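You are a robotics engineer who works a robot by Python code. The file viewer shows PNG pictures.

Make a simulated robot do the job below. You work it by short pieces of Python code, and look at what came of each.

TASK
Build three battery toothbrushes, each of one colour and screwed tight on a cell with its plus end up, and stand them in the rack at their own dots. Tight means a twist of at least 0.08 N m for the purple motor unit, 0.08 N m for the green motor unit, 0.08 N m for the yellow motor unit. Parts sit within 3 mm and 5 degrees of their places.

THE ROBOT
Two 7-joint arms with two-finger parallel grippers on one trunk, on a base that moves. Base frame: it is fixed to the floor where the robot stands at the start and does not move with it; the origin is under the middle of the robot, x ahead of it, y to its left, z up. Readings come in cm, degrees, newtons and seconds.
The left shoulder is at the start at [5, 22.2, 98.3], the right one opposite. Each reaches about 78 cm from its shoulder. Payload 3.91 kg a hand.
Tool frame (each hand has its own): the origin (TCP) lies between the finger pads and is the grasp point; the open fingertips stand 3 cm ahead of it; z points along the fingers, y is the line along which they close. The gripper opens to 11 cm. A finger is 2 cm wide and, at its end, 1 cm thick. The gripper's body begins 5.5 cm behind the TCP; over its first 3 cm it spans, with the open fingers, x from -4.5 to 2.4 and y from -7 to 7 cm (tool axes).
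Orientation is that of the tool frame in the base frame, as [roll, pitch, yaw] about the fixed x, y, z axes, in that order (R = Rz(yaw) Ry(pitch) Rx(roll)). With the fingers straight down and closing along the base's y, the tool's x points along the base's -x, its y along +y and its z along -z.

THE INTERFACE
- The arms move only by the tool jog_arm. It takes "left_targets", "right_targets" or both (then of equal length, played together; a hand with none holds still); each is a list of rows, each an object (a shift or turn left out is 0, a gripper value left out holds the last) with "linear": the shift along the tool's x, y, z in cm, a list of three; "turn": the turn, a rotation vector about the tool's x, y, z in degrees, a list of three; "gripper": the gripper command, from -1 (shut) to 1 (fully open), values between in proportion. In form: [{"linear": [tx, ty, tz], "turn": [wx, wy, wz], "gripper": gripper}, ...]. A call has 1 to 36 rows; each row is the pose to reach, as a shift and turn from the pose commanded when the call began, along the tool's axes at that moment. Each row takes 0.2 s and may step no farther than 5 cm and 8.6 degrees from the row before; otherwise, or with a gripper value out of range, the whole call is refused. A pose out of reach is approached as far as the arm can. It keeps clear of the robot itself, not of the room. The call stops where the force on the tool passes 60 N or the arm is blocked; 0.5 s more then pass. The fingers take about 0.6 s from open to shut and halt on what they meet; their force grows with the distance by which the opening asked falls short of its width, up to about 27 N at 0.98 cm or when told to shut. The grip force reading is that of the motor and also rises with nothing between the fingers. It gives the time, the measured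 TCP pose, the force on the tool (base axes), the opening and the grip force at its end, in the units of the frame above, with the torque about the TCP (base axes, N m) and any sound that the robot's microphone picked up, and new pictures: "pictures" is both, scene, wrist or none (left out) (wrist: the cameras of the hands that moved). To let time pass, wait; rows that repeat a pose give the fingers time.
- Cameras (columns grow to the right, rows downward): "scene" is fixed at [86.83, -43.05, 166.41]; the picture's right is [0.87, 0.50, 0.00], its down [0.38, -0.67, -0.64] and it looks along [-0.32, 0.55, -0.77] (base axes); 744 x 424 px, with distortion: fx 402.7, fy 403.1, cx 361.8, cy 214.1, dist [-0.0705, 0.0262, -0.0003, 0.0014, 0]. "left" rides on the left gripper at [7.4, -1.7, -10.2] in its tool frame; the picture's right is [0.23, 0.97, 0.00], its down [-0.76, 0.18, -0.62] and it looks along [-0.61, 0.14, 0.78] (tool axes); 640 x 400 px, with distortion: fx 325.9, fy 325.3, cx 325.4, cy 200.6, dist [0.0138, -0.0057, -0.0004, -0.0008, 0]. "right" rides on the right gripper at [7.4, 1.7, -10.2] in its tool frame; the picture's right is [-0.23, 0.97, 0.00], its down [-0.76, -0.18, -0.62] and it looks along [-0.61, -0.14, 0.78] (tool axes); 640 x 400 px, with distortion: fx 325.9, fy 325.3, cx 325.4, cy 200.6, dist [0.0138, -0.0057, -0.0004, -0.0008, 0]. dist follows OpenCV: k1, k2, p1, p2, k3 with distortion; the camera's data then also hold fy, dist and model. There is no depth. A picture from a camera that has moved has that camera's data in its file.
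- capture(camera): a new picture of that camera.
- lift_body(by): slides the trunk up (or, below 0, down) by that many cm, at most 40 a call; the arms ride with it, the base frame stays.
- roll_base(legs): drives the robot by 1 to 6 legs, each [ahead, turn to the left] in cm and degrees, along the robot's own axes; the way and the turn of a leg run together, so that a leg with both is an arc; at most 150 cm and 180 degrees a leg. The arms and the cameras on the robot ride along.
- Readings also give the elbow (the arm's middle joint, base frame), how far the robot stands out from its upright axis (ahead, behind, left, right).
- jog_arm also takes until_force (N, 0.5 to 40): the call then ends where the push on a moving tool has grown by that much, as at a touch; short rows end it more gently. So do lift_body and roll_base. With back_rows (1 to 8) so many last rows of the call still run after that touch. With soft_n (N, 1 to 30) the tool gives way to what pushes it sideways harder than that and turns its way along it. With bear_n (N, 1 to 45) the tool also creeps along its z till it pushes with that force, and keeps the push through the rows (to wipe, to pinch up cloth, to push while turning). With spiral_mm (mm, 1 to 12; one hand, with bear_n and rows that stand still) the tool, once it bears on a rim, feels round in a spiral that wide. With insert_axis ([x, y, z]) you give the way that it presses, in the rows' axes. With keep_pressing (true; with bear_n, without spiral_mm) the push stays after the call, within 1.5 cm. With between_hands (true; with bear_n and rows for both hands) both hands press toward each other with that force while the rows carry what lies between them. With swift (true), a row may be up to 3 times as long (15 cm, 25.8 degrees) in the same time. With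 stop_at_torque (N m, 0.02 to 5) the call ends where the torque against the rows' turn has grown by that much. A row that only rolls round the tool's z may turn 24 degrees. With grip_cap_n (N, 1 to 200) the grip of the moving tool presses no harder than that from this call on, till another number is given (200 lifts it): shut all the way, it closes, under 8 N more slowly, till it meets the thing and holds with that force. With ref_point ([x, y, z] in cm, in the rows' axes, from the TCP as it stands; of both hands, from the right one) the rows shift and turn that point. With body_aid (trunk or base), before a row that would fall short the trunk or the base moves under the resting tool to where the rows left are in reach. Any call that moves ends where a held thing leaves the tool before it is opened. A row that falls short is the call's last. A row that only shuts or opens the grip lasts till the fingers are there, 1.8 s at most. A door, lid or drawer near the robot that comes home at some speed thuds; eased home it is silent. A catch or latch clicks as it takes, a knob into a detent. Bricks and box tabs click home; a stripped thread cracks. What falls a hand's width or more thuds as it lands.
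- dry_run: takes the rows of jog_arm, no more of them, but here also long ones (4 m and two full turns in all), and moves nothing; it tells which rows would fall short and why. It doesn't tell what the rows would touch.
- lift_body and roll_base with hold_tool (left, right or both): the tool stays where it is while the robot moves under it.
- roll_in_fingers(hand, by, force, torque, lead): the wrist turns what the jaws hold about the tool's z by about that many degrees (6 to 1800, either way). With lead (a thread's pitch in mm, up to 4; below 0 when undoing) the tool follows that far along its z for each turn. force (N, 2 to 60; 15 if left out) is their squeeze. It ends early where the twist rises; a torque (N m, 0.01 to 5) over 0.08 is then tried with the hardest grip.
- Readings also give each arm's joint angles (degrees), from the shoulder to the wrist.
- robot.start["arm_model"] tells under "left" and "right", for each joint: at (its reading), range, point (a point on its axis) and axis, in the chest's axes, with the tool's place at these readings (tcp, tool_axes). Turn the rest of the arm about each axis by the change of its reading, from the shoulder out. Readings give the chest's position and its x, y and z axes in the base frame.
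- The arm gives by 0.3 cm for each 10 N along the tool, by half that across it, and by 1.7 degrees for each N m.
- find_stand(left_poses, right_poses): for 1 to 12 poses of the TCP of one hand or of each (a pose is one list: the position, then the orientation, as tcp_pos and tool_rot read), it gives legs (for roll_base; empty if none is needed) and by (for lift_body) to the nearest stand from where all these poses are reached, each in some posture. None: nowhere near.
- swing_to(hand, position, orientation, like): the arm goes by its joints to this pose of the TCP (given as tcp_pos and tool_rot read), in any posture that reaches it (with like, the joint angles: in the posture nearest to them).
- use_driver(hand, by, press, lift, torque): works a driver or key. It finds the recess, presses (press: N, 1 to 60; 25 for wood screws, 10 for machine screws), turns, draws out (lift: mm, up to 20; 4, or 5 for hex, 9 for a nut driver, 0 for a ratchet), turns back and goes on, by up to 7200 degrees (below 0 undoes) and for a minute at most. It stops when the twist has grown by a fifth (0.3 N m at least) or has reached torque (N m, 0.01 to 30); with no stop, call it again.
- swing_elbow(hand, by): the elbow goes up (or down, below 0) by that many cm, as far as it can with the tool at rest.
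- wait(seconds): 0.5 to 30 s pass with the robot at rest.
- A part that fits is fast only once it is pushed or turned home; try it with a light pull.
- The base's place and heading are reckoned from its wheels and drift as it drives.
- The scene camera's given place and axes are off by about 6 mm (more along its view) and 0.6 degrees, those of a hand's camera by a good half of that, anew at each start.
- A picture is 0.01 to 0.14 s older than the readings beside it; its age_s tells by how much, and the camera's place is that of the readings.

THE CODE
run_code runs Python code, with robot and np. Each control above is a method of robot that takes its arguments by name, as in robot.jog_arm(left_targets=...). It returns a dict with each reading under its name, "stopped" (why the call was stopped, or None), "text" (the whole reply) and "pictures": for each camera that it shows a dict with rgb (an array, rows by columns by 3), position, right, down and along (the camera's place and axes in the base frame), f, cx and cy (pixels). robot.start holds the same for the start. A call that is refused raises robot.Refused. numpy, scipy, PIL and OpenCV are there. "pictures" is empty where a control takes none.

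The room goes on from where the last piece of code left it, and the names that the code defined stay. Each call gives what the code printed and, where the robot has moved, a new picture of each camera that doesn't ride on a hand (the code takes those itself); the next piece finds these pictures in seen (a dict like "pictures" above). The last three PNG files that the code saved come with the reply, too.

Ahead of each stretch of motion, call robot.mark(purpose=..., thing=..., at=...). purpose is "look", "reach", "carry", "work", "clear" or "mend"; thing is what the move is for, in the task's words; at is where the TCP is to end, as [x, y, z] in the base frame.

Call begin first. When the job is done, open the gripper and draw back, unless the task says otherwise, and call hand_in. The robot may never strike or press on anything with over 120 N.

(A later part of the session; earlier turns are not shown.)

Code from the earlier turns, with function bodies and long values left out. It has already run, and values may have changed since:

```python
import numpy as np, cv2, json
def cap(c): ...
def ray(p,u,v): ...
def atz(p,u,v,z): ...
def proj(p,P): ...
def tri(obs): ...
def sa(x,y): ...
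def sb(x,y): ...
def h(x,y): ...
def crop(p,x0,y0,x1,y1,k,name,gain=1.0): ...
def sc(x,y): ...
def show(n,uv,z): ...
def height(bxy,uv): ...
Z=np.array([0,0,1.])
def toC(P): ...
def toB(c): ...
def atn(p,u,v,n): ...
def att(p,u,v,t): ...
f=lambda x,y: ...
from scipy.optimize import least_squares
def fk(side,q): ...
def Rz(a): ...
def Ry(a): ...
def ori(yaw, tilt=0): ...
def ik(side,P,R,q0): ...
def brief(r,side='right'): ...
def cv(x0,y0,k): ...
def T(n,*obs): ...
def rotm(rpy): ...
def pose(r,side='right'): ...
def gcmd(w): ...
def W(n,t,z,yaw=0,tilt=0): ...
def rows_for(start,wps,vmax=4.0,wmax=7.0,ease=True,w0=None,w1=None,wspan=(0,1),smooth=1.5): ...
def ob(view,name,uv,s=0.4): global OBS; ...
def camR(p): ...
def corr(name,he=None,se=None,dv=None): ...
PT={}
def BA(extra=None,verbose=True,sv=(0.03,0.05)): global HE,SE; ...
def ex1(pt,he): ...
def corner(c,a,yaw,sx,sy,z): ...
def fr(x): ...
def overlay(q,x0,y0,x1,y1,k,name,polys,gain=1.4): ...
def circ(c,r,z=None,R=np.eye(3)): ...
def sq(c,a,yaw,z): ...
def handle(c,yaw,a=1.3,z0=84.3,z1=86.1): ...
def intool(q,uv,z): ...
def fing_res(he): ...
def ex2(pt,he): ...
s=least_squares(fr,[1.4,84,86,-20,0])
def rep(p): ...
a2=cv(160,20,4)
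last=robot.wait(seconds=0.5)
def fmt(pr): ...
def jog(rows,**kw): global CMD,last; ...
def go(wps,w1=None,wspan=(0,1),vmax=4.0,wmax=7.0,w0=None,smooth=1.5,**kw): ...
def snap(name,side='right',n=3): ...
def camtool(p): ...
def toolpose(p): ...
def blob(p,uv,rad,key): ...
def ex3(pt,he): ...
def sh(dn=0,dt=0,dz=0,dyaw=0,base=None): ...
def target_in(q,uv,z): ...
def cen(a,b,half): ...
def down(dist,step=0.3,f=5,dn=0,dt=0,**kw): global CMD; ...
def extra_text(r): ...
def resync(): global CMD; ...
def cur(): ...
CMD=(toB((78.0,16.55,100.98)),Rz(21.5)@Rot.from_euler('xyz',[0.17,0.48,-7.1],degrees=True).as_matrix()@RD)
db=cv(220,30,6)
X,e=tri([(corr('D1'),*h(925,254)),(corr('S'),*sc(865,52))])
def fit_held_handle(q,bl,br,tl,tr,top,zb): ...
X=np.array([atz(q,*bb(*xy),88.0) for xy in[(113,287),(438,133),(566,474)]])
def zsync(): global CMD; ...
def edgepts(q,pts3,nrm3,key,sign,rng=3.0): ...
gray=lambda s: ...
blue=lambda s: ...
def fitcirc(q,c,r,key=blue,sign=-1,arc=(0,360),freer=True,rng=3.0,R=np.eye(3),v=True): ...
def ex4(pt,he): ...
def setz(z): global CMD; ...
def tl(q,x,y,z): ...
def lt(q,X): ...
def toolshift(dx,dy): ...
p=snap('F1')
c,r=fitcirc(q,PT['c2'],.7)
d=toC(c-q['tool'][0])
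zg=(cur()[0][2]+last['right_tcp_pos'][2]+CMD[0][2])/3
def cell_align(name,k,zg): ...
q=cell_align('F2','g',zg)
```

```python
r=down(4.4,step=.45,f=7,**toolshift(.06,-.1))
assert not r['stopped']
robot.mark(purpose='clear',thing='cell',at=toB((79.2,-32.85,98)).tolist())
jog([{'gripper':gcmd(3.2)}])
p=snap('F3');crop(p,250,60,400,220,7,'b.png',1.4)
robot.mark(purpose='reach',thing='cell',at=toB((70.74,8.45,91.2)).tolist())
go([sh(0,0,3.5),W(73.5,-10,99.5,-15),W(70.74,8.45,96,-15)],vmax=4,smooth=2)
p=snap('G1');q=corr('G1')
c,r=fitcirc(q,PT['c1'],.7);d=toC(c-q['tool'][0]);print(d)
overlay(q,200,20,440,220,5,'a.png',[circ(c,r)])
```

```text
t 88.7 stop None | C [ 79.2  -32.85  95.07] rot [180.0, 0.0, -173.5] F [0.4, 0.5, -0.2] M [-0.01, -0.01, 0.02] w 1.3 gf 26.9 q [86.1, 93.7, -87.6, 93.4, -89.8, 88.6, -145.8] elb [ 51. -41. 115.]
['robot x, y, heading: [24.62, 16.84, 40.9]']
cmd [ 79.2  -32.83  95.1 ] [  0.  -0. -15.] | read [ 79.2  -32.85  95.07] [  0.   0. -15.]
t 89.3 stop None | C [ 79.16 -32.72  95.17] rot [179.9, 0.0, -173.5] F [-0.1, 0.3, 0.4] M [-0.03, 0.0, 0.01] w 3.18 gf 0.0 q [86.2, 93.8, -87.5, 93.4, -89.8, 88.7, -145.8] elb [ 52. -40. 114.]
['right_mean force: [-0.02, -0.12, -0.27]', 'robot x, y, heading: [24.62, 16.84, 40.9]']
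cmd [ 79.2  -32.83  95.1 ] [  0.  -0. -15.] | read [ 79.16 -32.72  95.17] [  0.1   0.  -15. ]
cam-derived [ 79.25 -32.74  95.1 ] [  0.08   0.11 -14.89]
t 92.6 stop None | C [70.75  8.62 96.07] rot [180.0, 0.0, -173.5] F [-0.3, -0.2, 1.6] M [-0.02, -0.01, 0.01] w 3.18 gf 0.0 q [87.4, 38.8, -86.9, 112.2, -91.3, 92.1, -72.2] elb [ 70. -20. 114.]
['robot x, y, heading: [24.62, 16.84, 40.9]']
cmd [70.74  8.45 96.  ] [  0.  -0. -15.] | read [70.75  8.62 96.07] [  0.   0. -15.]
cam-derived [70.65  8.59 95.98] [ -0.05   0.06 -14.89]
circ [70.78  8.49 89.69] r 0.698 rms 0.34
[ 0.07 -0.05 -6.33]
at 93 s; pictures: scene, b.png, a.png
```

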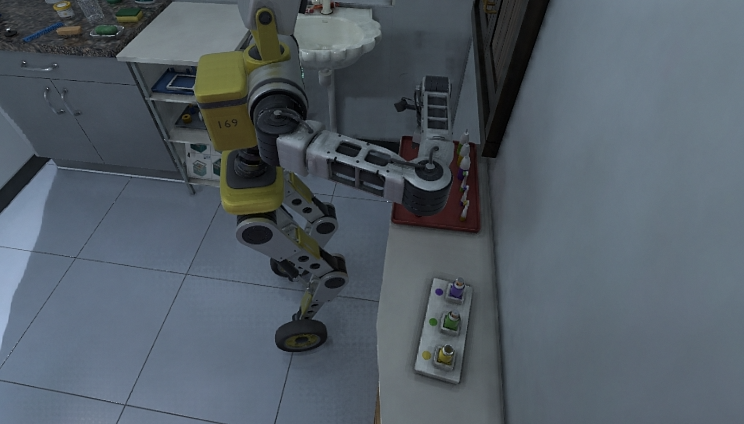

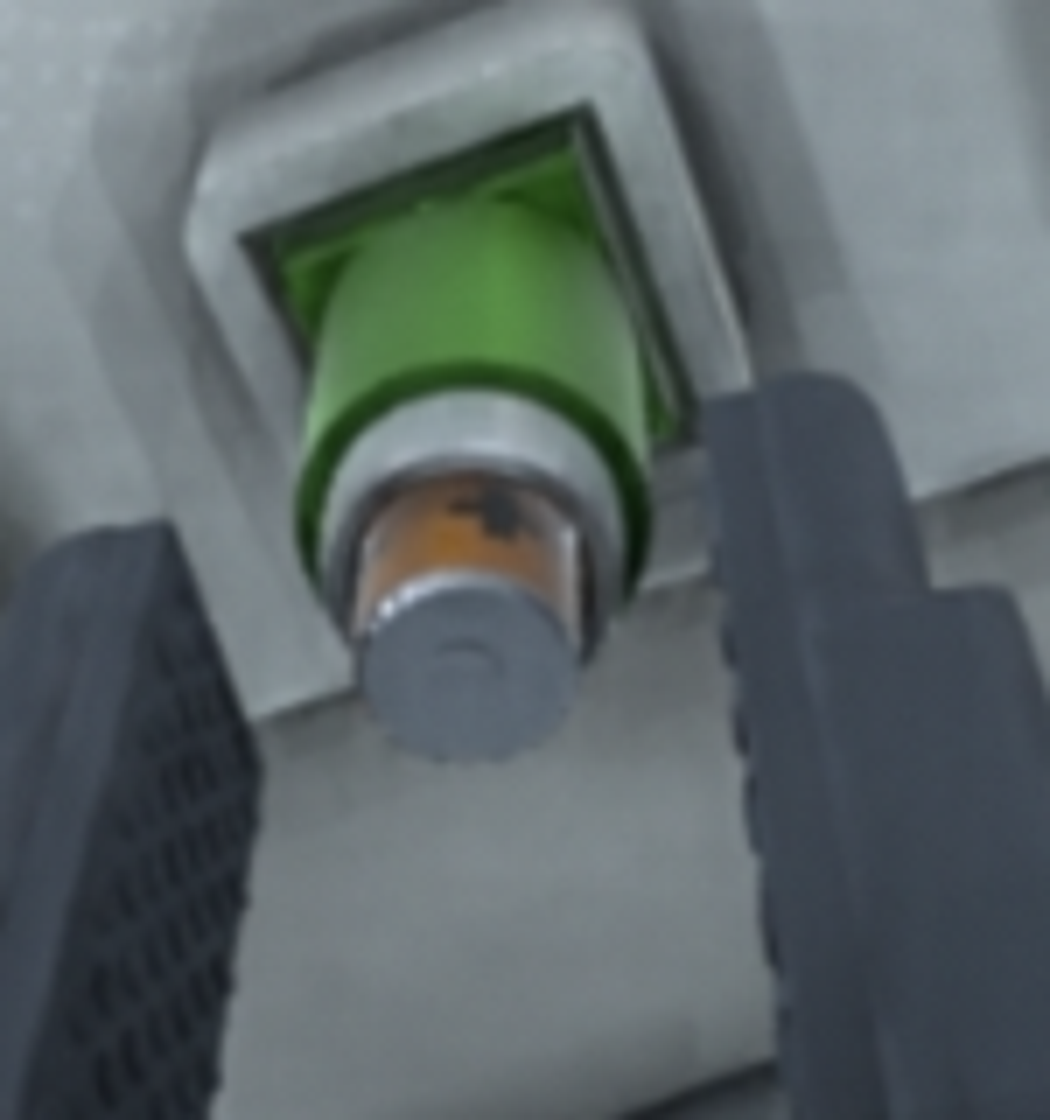

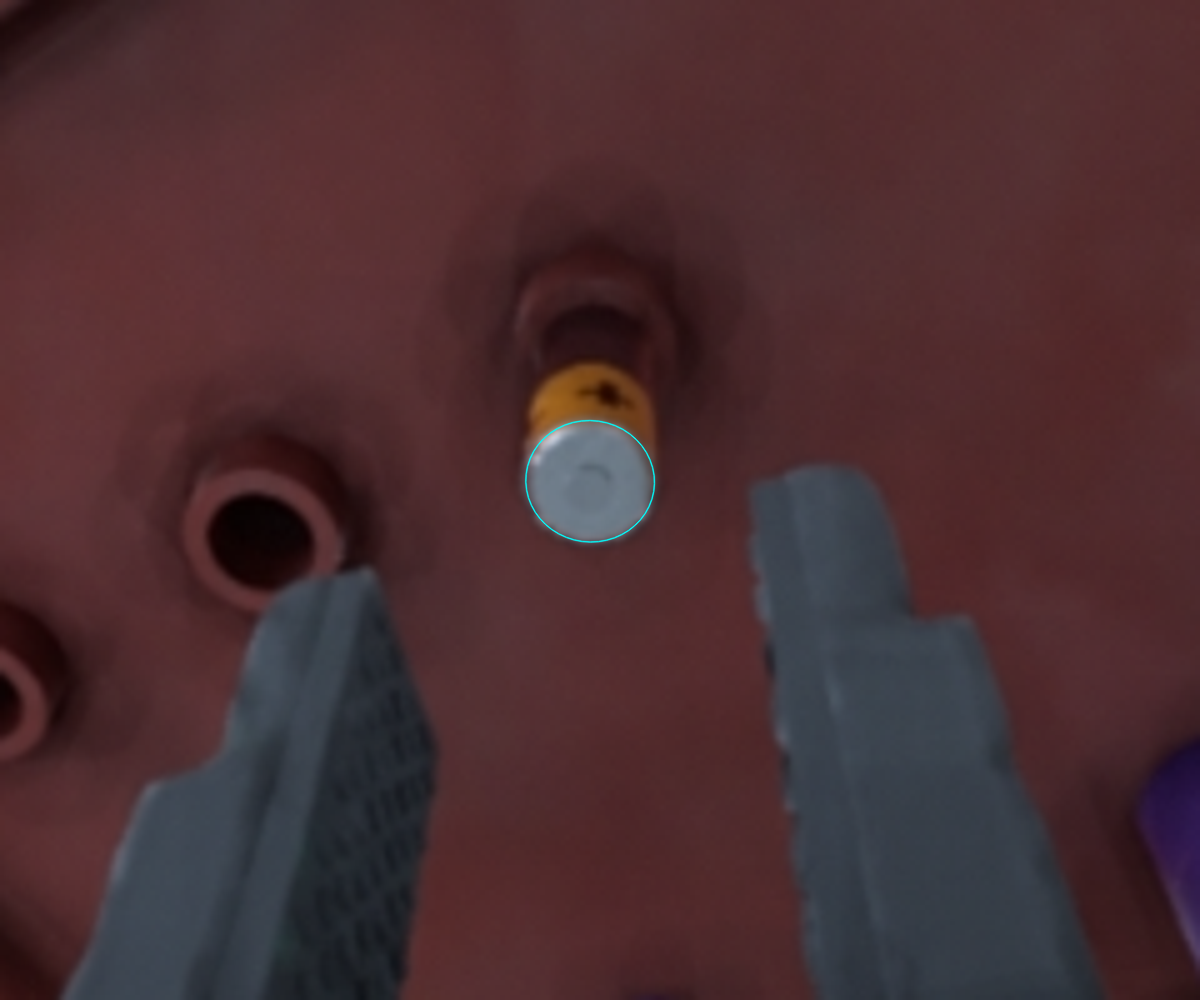

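```python
go([sh(d[0],d[1],91.2-CMD[0][2])],vmax=2.2)
jog([{'gripper':-1}])
assert 1.2<last['right_gripper_width']<1.55
zg=(cur()[0][2]+last['right_tcp_pos'][2]+CMD[0][2])/3;print(zg)
robot.mark(purpose='carry',thing='cell',at=toB((78.3,-40.2,95.0)).tolist())
go([sh(0,0,4),W(71.5,-5,100,-15),W(74.5,-32,101,-15),W(78.22,-40.22,101,-15),W(78.22,-40.22,99.5,-15)],vmax=3.8,smooth=2)
q=cell_align('G2','y',zg)
```

```text
t 93.9 stop None | C [70.83  8.55 91.39] rot [180.0, 0.0, -173.5] F [-0.4, -0.5, 0.2] M [0.03, 0.0, 0.01] w 3.18 gf 0.1 q [82.4, 38.9, -90.1, 111.3, -97.3, 87.5, -73.0] elb [ 70. -20. 112.]
['robot x, y, heading: [24.62, 16.84, 40.9]']
cmd [70.81  8.4  91.2 ] [  0.  -0. -15.] | read [70.83  8.55 91.39] [  0.   0. -15.]
t 94.4 stop None | C [70.83  8.55 91.39] rot [180.0, 0.0, -173.5] F [-0.1, 0.1, 0.0] M [-0.01, -0.04, 0.0] w 1.28 gf 26.9 q [82.4, 38.9, -90.1, 111.3, -97.3, 87.5, -73.0] elb [ 70. -20. 112.]
['right_mean force: [0.03, 0.02, -0.2]', 'robot x, y, heading: [24.62, 16.84, 40.9]']
cmd [70.81  8.4  91.2 ] [  0.  -0. -15.] | read [70.83  8.55 91.39] [  0.   0. -15.]
91.28422143273569
t 98.2 stop None | C [ 78.16 -40.2   99.42] rot [180.0, 0.0, -173.5] F [-0.5, -0.8, -0.1] M [0.0, 0.05, -0.01] w 1.28 gf 27.1 q [85.3, 97.4, -78.3, 83.3, -90.2, 97.1, -159.6] elb [ 49. -41. 115.]
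['robot x, y, heading: [24.62, 16.84, 40.9]']
cmd [ 78.22 -40.22  99.5 ] [  0.  -0. -15.] | read [ 78.16 -40.2   99.42] [  0.   0. -15.]
cam-derived [ 78.22 -40.31  99.31] [ -0.03   0.15 -14.83]
circ [ 78.17 -40.16  97.82] r 0.7 rms 0.14
top [0.05 0.07 1.6 ]
circ [ 78.19 -40.54  92.9 ] r 0.7 rms 0.63
bot [-0.07 -0.29  6.52]
circ [ 78.27 -40.22  91.81] r 0.849 rms 0.21
neck [-0.07  0.04  7.61]
circ [ 78.26 -40.21  90.96] r 1.045 rms 0.07
neck base [-0.06  0.05  8.46]
at 98 s; pictures: scene, a.png, b.png
```

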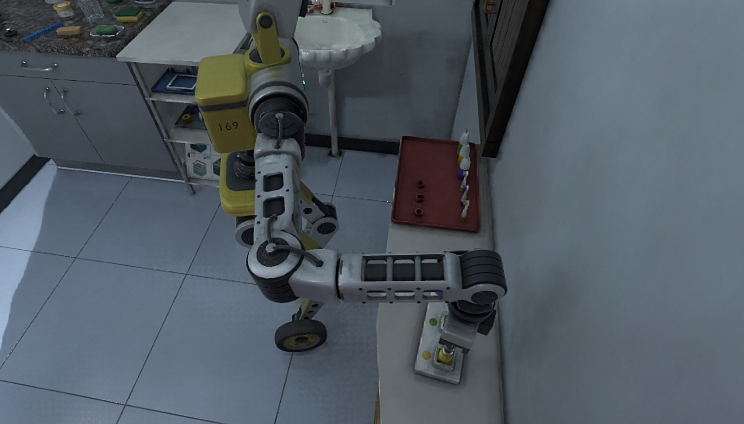

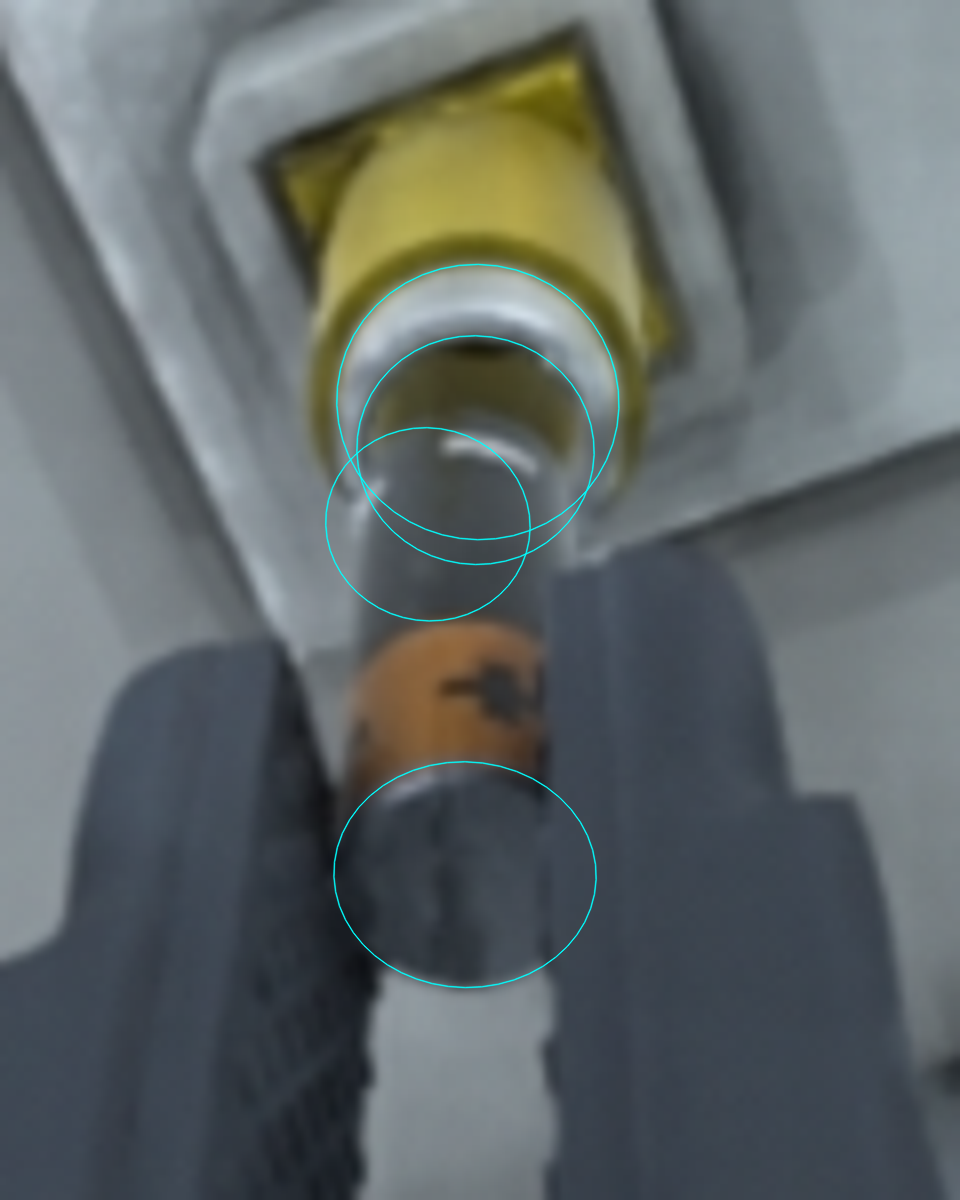

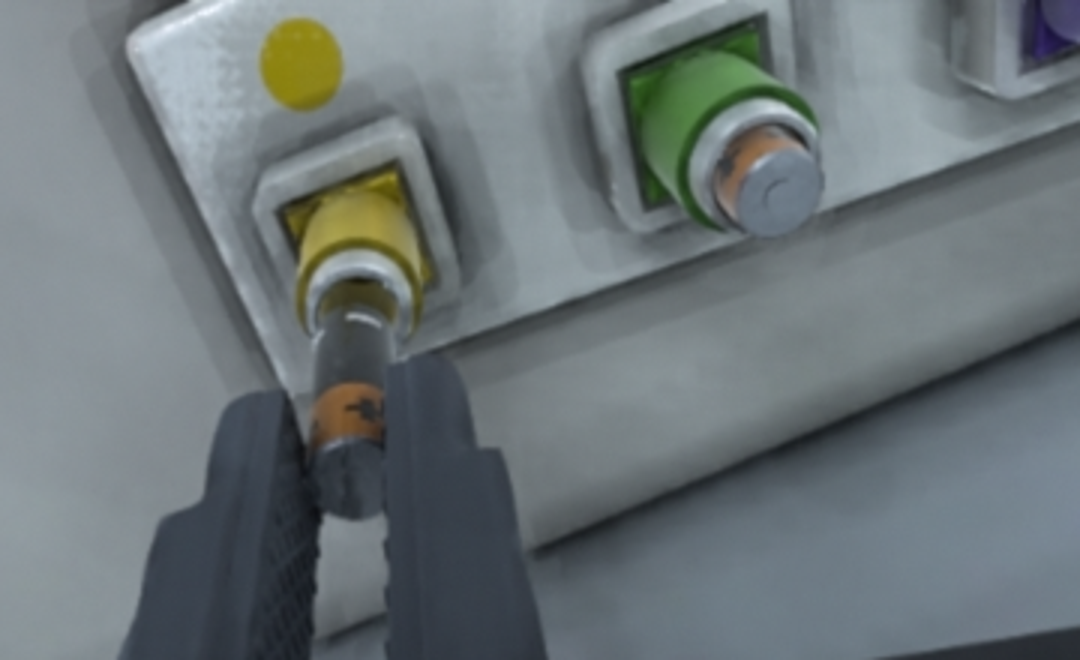

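```python
r=down(4.4,step=.45,f=7,**toolshift(-.09,.06))
assert not r['stopped']
robot.mark(purpose='clear',thing='cell',at=toB((78.3,-40.2,98.5)).tolist())
jog([{'gripper':gcmd(3.2)}])
p=snap('G3');crop(p,250,60,400,220,7,'b.png',1.4)
s_=snap('SG3','scene');q=corr('SG3');P,R=corr('G3')['tool']
box=lambda x0,x1,y,z:np.array([P+R@v for v in np.array([[x0,-y,z],[x1,-y,z],[x1,y,z],[x0,y,z],[x0,-y,z]])])
overlay(q,410,260,530,380,10,'a.png',[box(-4.5,2.4,7,-5.5),box(-4.5,-4.5,2,-8.5),box(-5.5,-5.5,2,-12),box(-5.5,-5.5,2,-15)],1.8)
def revolve(c,prof,R=np.eye(3)): return [circ(c+R@np.array([0,0,z]),r,None,R) for z,r in prof]
MP=[(0,1.3),(3.3,1.3),(5.8,1.3),(7.6,.7),(9.1,.2)]
MB={'p':toB((82.1,13.8,84.75)),'y':toB((82.05,18.95,84.75)),'g':toB((82.05,24.1,84.75))}
overlay(corr('D1'),270,50,490,200,6,'c.png',sum([revolve(MB[k],MP) for k in MB],[]))
```

```text
t 100.8 stop None | C [ 78.26 -40.12  95.02] rot [180.0, 0.0, -173.5] F [0.5, -1.4, 0.4] M [-0.01, -0.03, 0.0] w 1.28 gf 26.8 q [81.1, 97.8, -83.0, 83.9, -88.6, 88.4, -159.3] elb [ 50. -41. 115.]
['robot x, y, heading: [24.62, 16.84, 40.9]']
cmd [ 78.32 -40.19  95.1 ] [  0.  -0. -15.] | read [ 78.26 -40.12  95.02] [  0.   0. -15.]
t 101.4 stop None | C [ 78.26 -40.11  95.02] rot [180.0, 0.0, -173.5] F [0.3, 0.7, -0.6] M [0.01, -0.02, -0.01] w 3.18 gf 0.1 q [81.1, 97.8, -83.0, 83.9, -88.6, 88.4, -159.3] elb [ 50. -41. 115.]
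['right_mean force: [0.2, -0.4, -0.27]', 'robot x, y, heading: [24.62, 16.84, 40.9]']
cmd [ 78.32 -40.19  95.1 ] [  0.  -0. -15.] | read [ 78.26 -40.11  95.02] [  0.   0. -15.]
cam-derived [ 78.3  -40.09  95.15] [  0.03   0.14 -14.96]
at 101 s; pictures: scene, b.png, a.png, c.png
```

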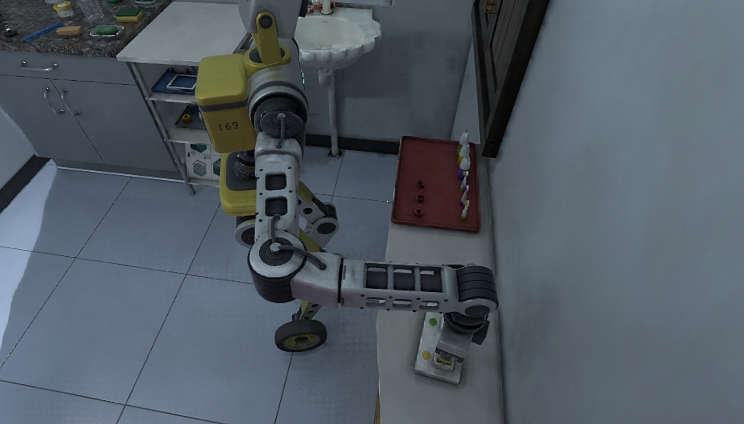

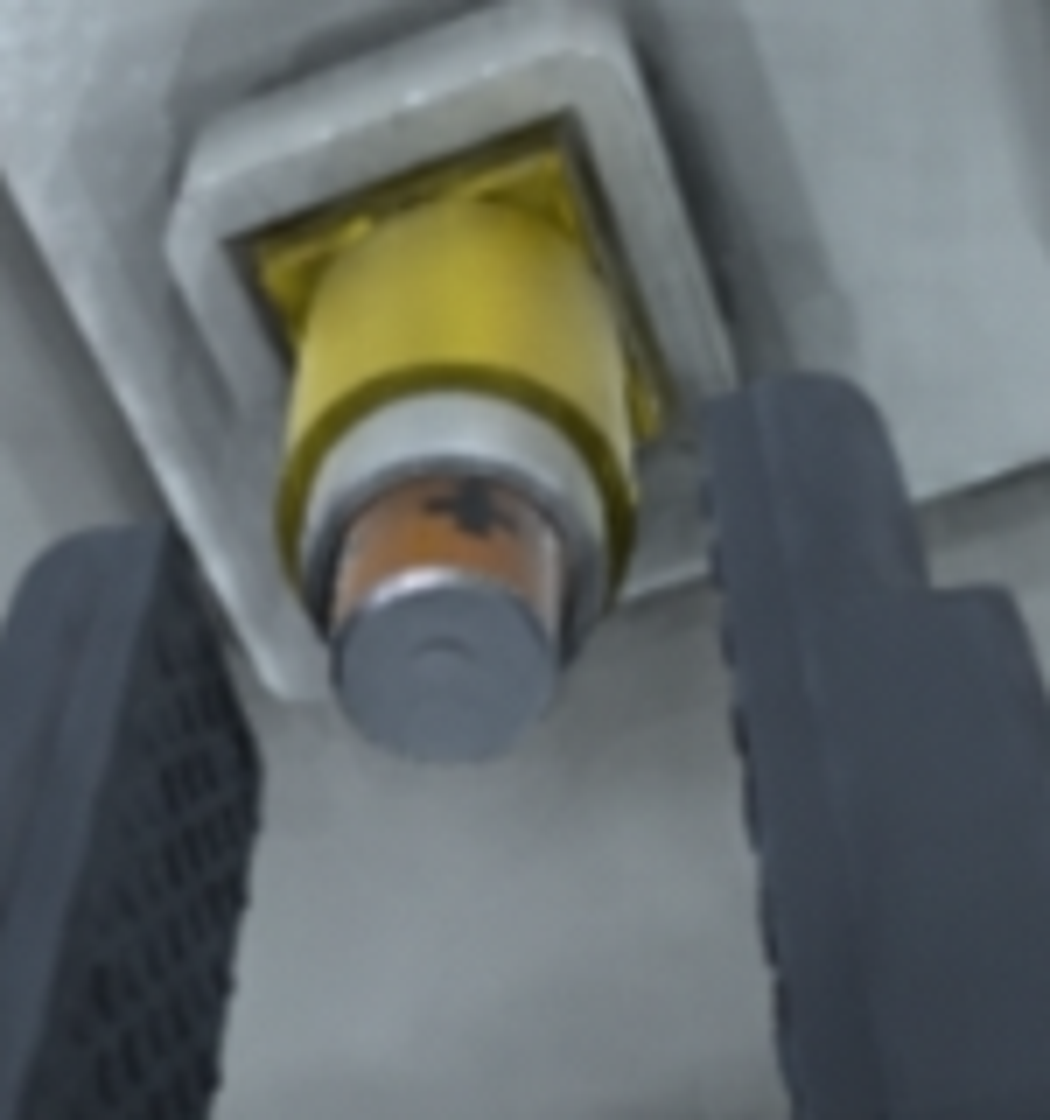

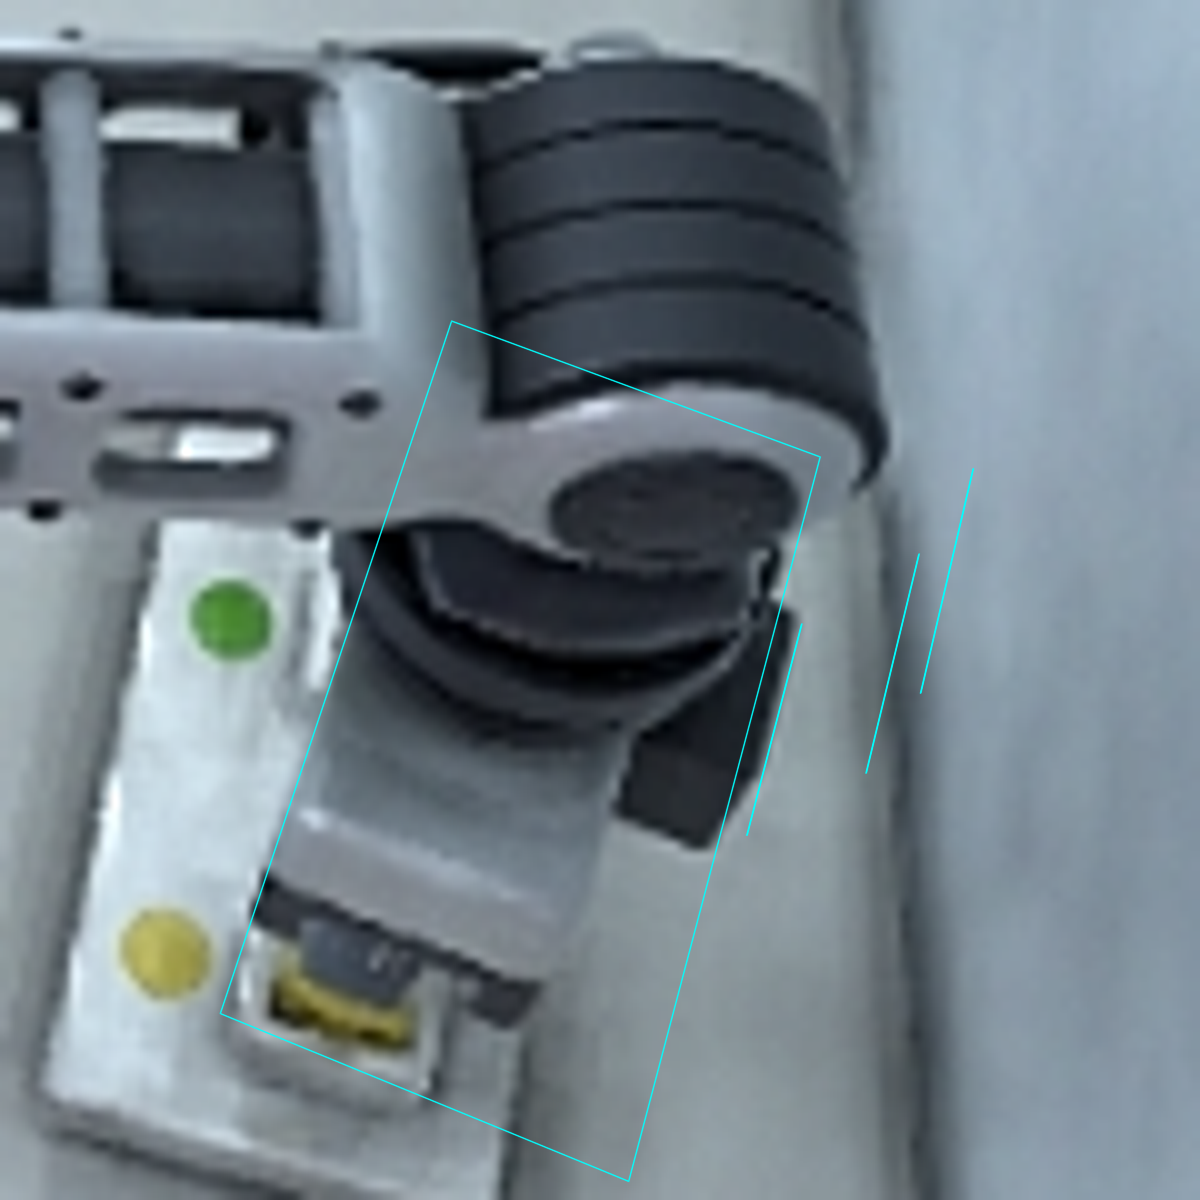

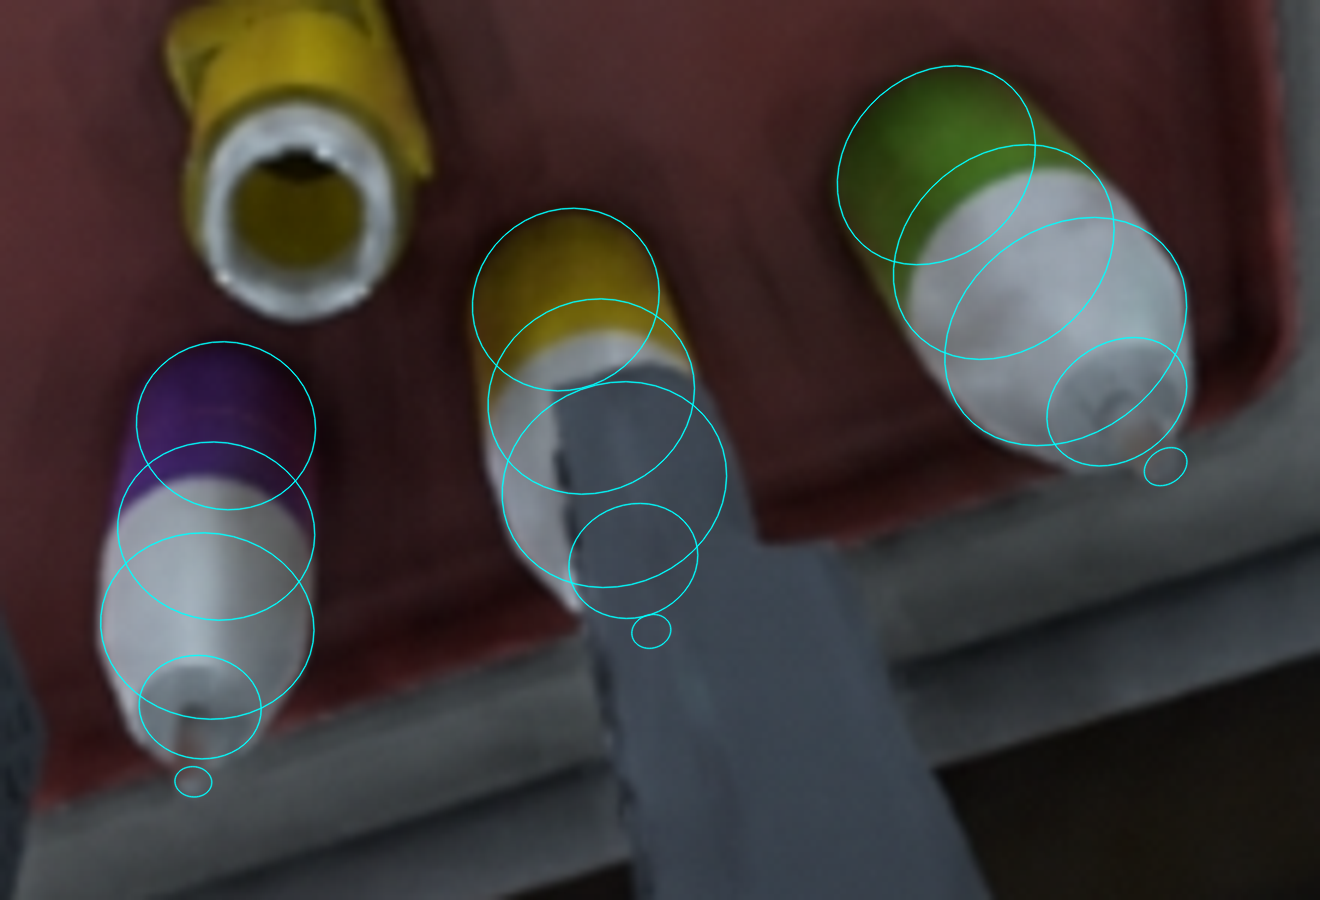

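```python
def onx(q,uv,x):
    P,R=q['tool'];o,d=ray(q,*uv);o=R.T@(o-P);d=R.T@d;return o+d*(x-o[0])/d[0]
q=corr('G3');crop(q,170,90,470,290,4,'a.png',1.8)
q2=corr('A2')
for xy in [(817,379),(915,368),(958,478),(1010,482),(1060,600),(1160,815),(915,862),(870,640),(403,468),(315,500),(280,618),(217,643),(165,740),(65,972)]: print(xy,onx(q2,a2(*xy),1.0))
```

```text
(817, 379) [1.   2.35 2.9 ]
(915, 368) [1.   3.36 2.65]
(958, 478) [1.   3.37 0.21]
(1010, 482) [ 1.    3.78 -0.04]
(1060, 600) [ 1.    3.76 -1.94]
(1160, 815) [ 1.    3.79 -4.4 ]
(915, 862) [ 1.    2.26 -4.45]
(870, 640) [ 1.    2.29 -1.99]
(403, 468) [ 1.   -2.38  2.97]
(315, 500) [ 1.   -3.37  2.64]
(280, 618) [ 1.   -3.21  0.22]
(217, 643) [ 1.  -3.8 -0. ]
(165, 740) [ 1.   -3.88 -1.47]
(65, 972) [ 1.   -3.81 -4.13]
at 101 s; pictures: a.png
```

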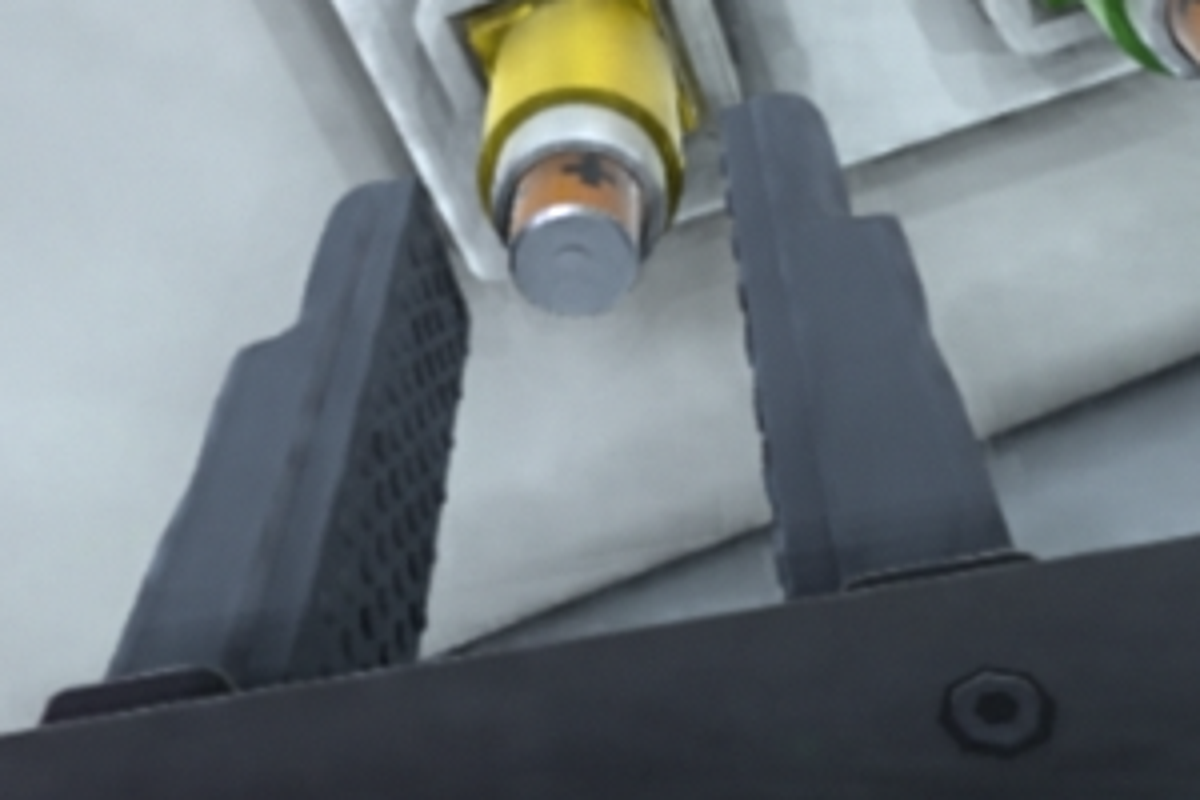

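```python
robot.mark(purpose='reach',thing='purple motor unit',at=toB((82.1,13.8,89.75)).tolist())
wps=[sh(0,0,4),W(76,-15,101,-8,7),W(78,5,101,0,15),W(82.1,13.8,100,0,15),W(82.1,13.8,98.5,0,15)]
print(robot.dry_run(right_targets=rows_for(CMD,wps,smooth=2))['text'])
go(wps,vmax=4,smooth=2,w1=3.5,wspan=(.3,.6))
p=snap('H1');q=corr('H1')
MP=[(0,1.32),(4.3,1.32),(5.9,1.32),(7.75,.7),(9.05,.2)]
overlay(q,200,20,480,220,5,'a.png',sum([revolve(MB[k],MP) for k in MB],[]))
crop(p,0,0,640,400,2,'b.png',1.4)
```

```text
every row is in reach
t 105.2 stop None | C [81.98 13.79 98.56] rot [180.0, 15.0, -158.3] F [-0.7, -0.3, 0.7] M [-0.03, -0.02, 0.0] w 3.59 gf 0.1 q [87.0, 27.0, -81.4, 89.7, -107.5, 94.8, -99.8] elb [ 71. -14. 114.]
['robot x, y, heading: [24.62, 16.84, 40.9]']
cmd [82.1 13.8 98.5] [  0. -15.  -0.] | read [81.98 13.79 98.56] [  0.  -15.    0.2]
cam-derived [82.02 13.96 98.66] [  0.14 -14.85   0.1 ]
at 105 s; pictures: scene, a.png, b.png
```

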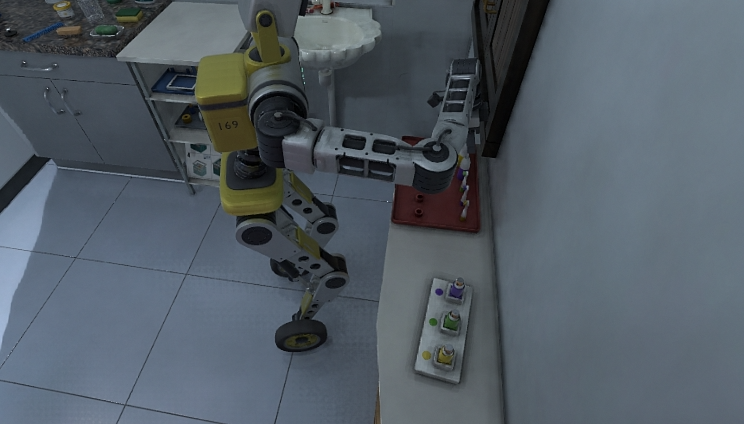

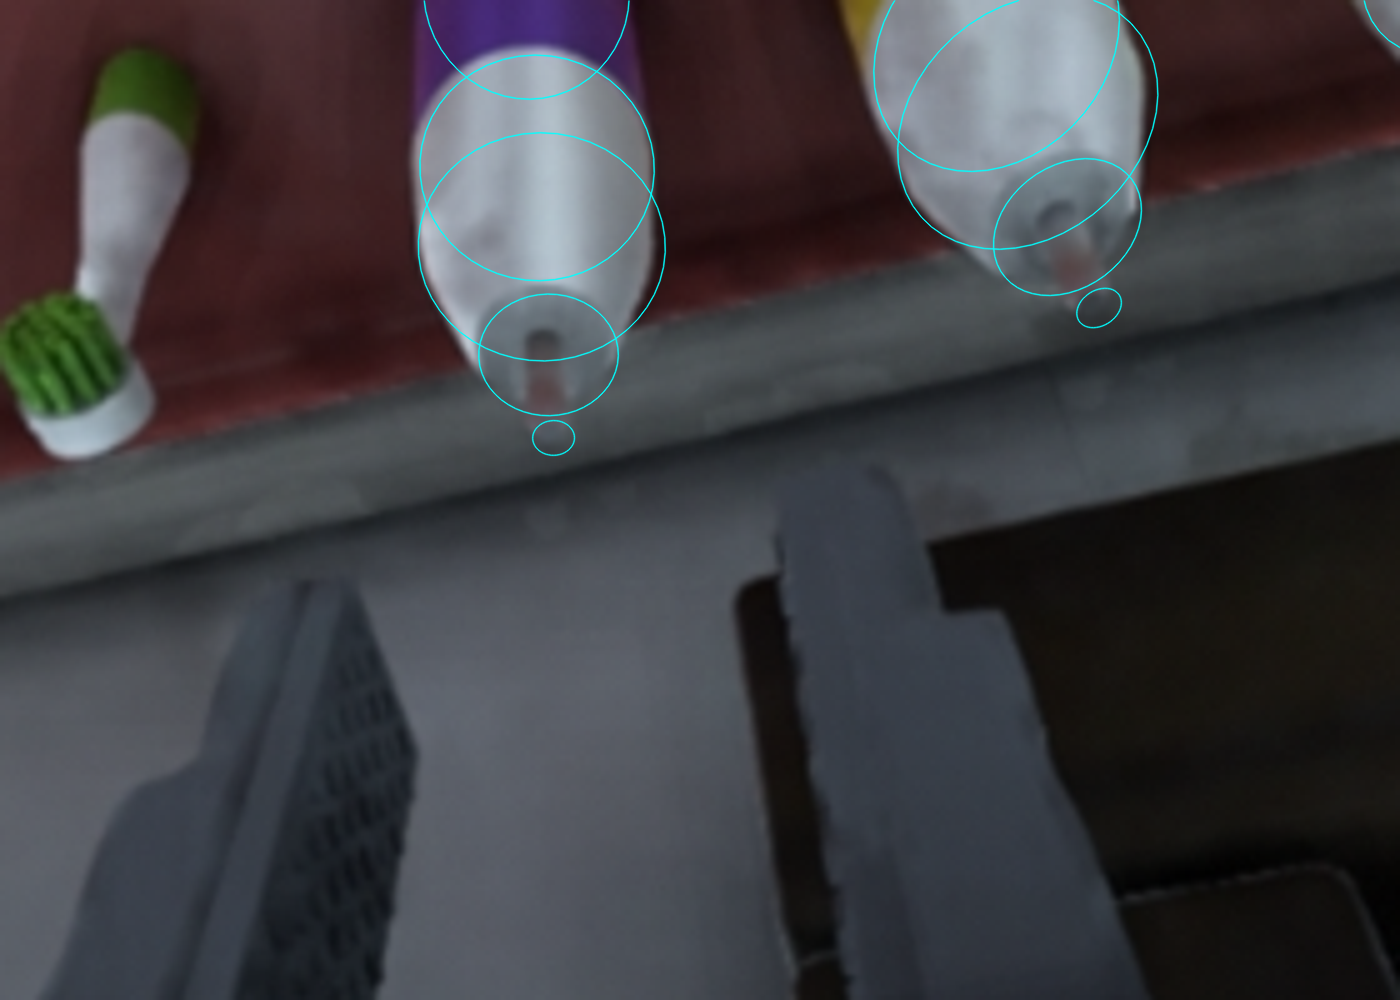

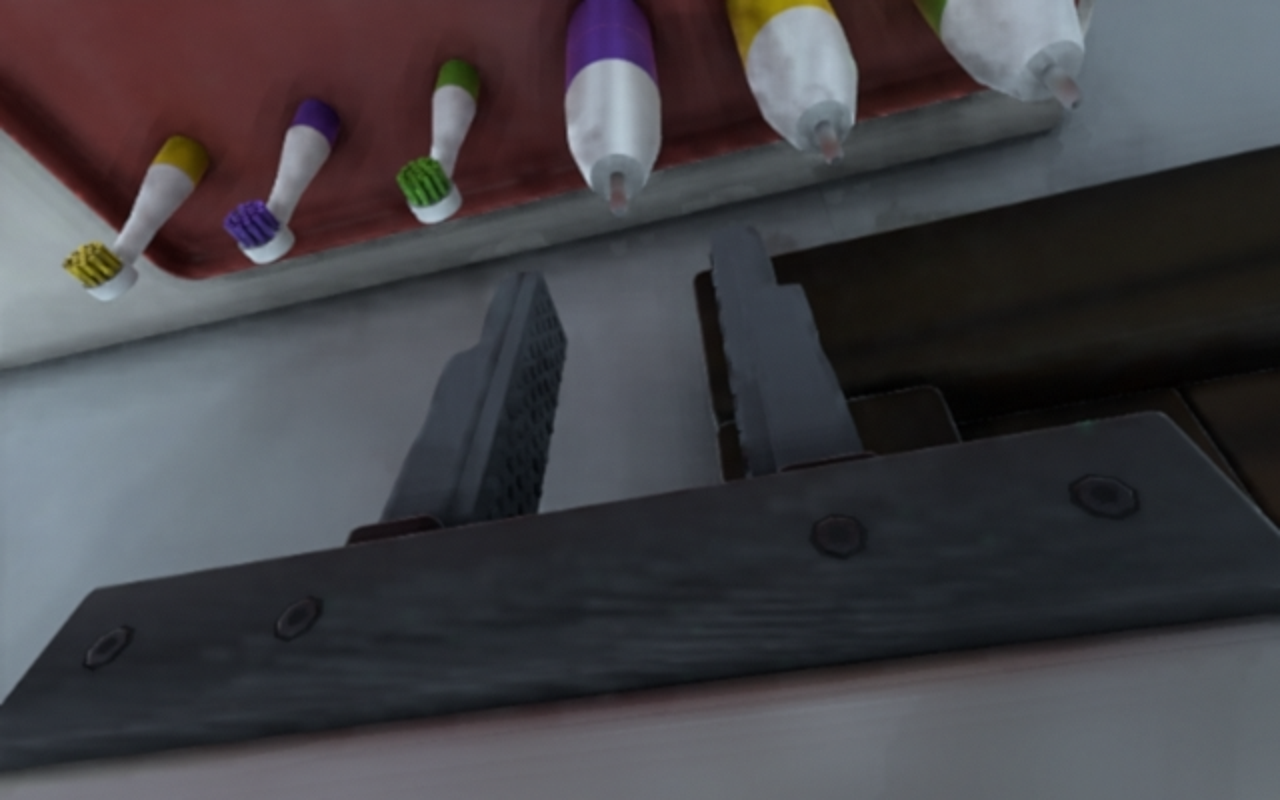

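```python
sat=lambda s:s.max(2)-s.min(2)
mn=lambda s:s.min(2)
CK=dict(p=lambda s:s[...,2]-s[...,0]*.5-s[...,1]*.5,y=lambda s:s[...,1]-s[...,2],g=lambda s:s[...,1]-s[...,0]*.5-s[...,2]*.5)
def neararc(q,c,half=70,n=30):
    v=q['position']-c;a0=np.arctan2(v[1],v[0]);a=a0+np.radians(np.linspace(-half,half,n));return np.c_[np.cos(a),np.sin(a),0*a]
def inimg(q,X): uv=proj(q,X);return (uv[:,0]>3)&(uv[:,0]<636)&(uv[:,1]>3)&(uv[:,1]<396)
FE=[('D1','p','bct'),('D1','g','bct'),('D1','y','b'),('C1','y','bct'),('H1','p','ct'),('H1','y','t'),('H1','g','t'),('D2','p','c'),('A1','g','b')]
par=dict(b=[84.75,1.32],c=[89.0,1.32],t=[92.45,.68])
xy={k:MB[k][:2].copy() for k in MB}
for it in range(4):
    data=[]
    for vw,k,fs in FE:
        q=corr(vw)
        for ft in fs:
            z,r=par[ft];c=np.r_[xy[k],z];e=neararc(q,c,dict(b=60,c=65,t=75)[ft] if vw!='D2' else 50);ok=inimg(q,c+r*e)
            key,sg=dict(b=(CK[k],-1),c=(mn,-1),t=(gray,1))[ft]
            uv,n,g=edgepts(q,c+r*e,e,key,sg,4 if it==0 else 2);w=np.clip(g/np.median(g),0,1)*ok*(1 if ft=='c' else .5)
            data.append((vw,q,k,ft,e,uv,n,w))
    vs=sorted({d[0] for d in data})
    def fr(x):
        res=[]
        for vw,q,k,ft,e,uv,n,w in data:
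            i='pyg'.index(k);j='bct'.index(ft);r=x[9] if ft!='t' else x[10];o=x[11+3*vs.index(vw):][:3]
            res.append(((proj(q,np.r_[x[2*i:2*i+2],x[6+j]]+r*e-o)-uv)*n).sum(1)*w)
        return np.r_[np.concatenate(res),x[11:]/.06]
    s=least_squares(fr,np.r_[xy['p'],xy['y'],xy['g'],[par[f_][0] for f_ in'bct'],par['c'][1],par['t'][1],np.zeros(3*len(vs))],loss='soft_l1',f_scale=.5);x=s.x
    xy={k:x[2*i:2*i+2] for i,k in enumerate('pyg')};par=dict(b=[x[6],x[9]],c=[x[7],x[9]],t=[x[8],x[10]])
print({k:toC(np.r_[xy[k],0]) for k in xy},par,dict(zip(vs,x[11:].reshape(-1,3).round(2).tolist())),np.sqrt(np.mean(s.fun**2)))
MB={k:np.r_[xy[k],par['b'][0]] for k in xy};MP=[(0,x[9]),(x[7]-x[6],x[9]),(x[8]-x[6],x[10]),(9.05,.2)];print(MP)
oH=x[11+3*vs.index('H1'):][:3]
overlay(corr('H1'),250,0,560,120,4,'a.png',sum([revolve(MB[k]-oH,MP) for k in MB],[]))
overlay(corr('D1'),270,50,490,200,6,'b.png',sum([revolve(MB[k],MP) for k in MB],[]))
X,e=tri([(corr('D1'),*db(724,1043)),(corr('H1'),*cv(200,20,5)(732,585))]);print('frame',toC(X),e)
```

```text
code50:18: RuntimeWarning: divide by zero encountered in divide
  uv,n,g=edgepts(q,c+r*e,e,key,sg,4 if it==0 else 2);w=np.clip(g/np.median(g),0,1)*ok*(1 if ft=='c' else .5)
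code50:18: RuntimeWarning: invalid value encountered in divide
  uv,n,g=edgepts(q,c+r*e,e,key,sg,4 if it==0 else 2);w=np.clip(g/np.median(g),0,1)*ok*(1 if ft=='c' else .5)
Traceback (most recent call last):
  File "code50", line 27, in <module>
    s=least_squares(fr,np.r_[xy['p'],xy['y'],xy['g'],[par[f_][0] for f_ in'bct'],par['c'][1],par['t'][1],np.zeros(3*len(vs))],loss='soft_l1',f_scale=.5);x=s.x
ValueError: Residuals are not finite in the initial point.
at 105 s; pictures: none, as the robot has not moved
```

```python
FE=[('D1','p','bct'),('D1','g','bct'),('D1','y','b'),('C1','y','bct'),('H1','p','ct'),('H1','y','t'),('H1','g','t'),('D2','p','c')]
par=dict(b=[84.75,1.32],c=[89.0,1.32],t=[92.45,.68])
xy={k:MB[k][:2].copy() for k in MB}
for it in range(4):
    data=[]
    for vw,k,fs in FE:
        q=corr(vw)
        for ft in fs:
            z,r=par[ft];c=np.r_[xy[k],z];e=neararc(q,c,dict(b=60,c=65,t=75)[ft] if vw!='D2' else 50);ok=inimg(q,c+r*e)
            key,sg=dict(b=(CK[k],-1),c=(mn,-1),t=(gray,1))[ft]
            uv,n,g=edgepts(q,c+r*e,e,key,sg,4.5 if it==0 else 2.5);w=np.clip(g/(np.median(g)+.3),0,1)*ok*(1 if ft=='c' else .5)
            data.append((vw,q,k,ft,e,uv,n,w))
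    vs=sorted({d[0] for d in data})
    s=least_squares(fr,np.r_[xy['p'],xy['y'],xy['g'],[par[f_][0] for f_ in'bct'],par['c'][1],par['t'][1],np.zeros(3*len(vs))],loss='soft_l1',f_scale=.5);x=s.x
    xy={k:x[2*i:2*i+2] for i,k in enumerate('pyg')};par=dict(b=[x[6],x[9]],c=[x[7],x[9]],t=[x[8],x[10]])
print({k:toC(np.r_[xy[k],0]) for k in xy},par,dict(zip(vs,x[11:].reshape(-1,3).round(2).tolist())),np.sqrt(np.mean(s.fun**2)))
print([(d[0],d[2],d[3],round(d[7].mean(),2)) for d in data])
MB={k:np.r_[xy[k],par['b'][0]] for k in xy};MP=[(0,x[9]),(x[7]-x[6],x[9]),(x[8]-x[6],x[10]),(9.05,.2)];print(MP)
oH=x[11+3*vs.index('H1'):][:3]
overlay(corr('H1'),250,0,560,120,4,'a.png',sum([revolve(MB[k]-oH,MP) for k in MB],[]))
overlay(corr('D1'),270,50,490,200,6,'b.png',sum([revolve(MB[k],MP) for k in MB],[]))
X,e=tri([(corr('D1'),*db(724,1043)),(corr('H1'),*cv(200,20,5)(732,585))]);print('frame',toC(X),e)
```

```text
{'p': array([82.06, 13.76,  0.  ]), 'y': array([82.03, 18.89,  0.  ]), 'g': array([81.98, 24.07,  0.  ])} {'b': [np.float64(85.04246626174938), np.float64(1.328714795358376)], 'c': [np.float64(89.109871840993), np.float64(1.328714795358376)], 't': [np.float64(92.57129783470657), np.float64(0.6767282617913528)]} {'C1': [0.01, 0.01, -0.0], 'D1': [-0.02, -0.0, -0.01], 'D2': [-0.02, -0.02, -0.02], 'H1': [0.05, 0.01, 0.05]} 0.2098647693847395
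[('D1', 'p', 'b', np.float64(0.38)), ('D1', 'p', 'c', np.float64(0.88)), ('D1', 'p', 't', np.float64(0.35)), ('D1', 'g', 'b', np.float64(0.47)), ('D1', 'g', 'c', np.float64(0.95)), ('D1', 'g', 't', np.float64(0.38)), ('D1', 'y', 'b', np.float64(0.46)), ('C1', 'y', 'b', np.float64(0.47)), ('C1', 'y', 'c', np.float64(0.9)), ('C1', 'y', 't', np.float64(0.4)), ('H1', 'p', 'c', np.float64(0.93)), ('H1', 'p', 't', np.float64(0.29)), ('H1', 'y', 't', np.float64(0.26)), ('H1', 'g', 't', np.float64(0.12)), ('D2', 'p', 'c', np.float64(0.87))]
[(0, np.float64(1.328714795358376)), (np.float64(4.067405579243612), np.float64(1.328714795358376)), (np.float64(7.528831572957188), np.float64(0.6767282617913528)), (9.05, 0.2)]
frame [86.73 14.99 91.35] [array([ 0.2, -0.6]), array([-0.3,  0.8])]
at 105 s; pictures: a.png, b.png
```

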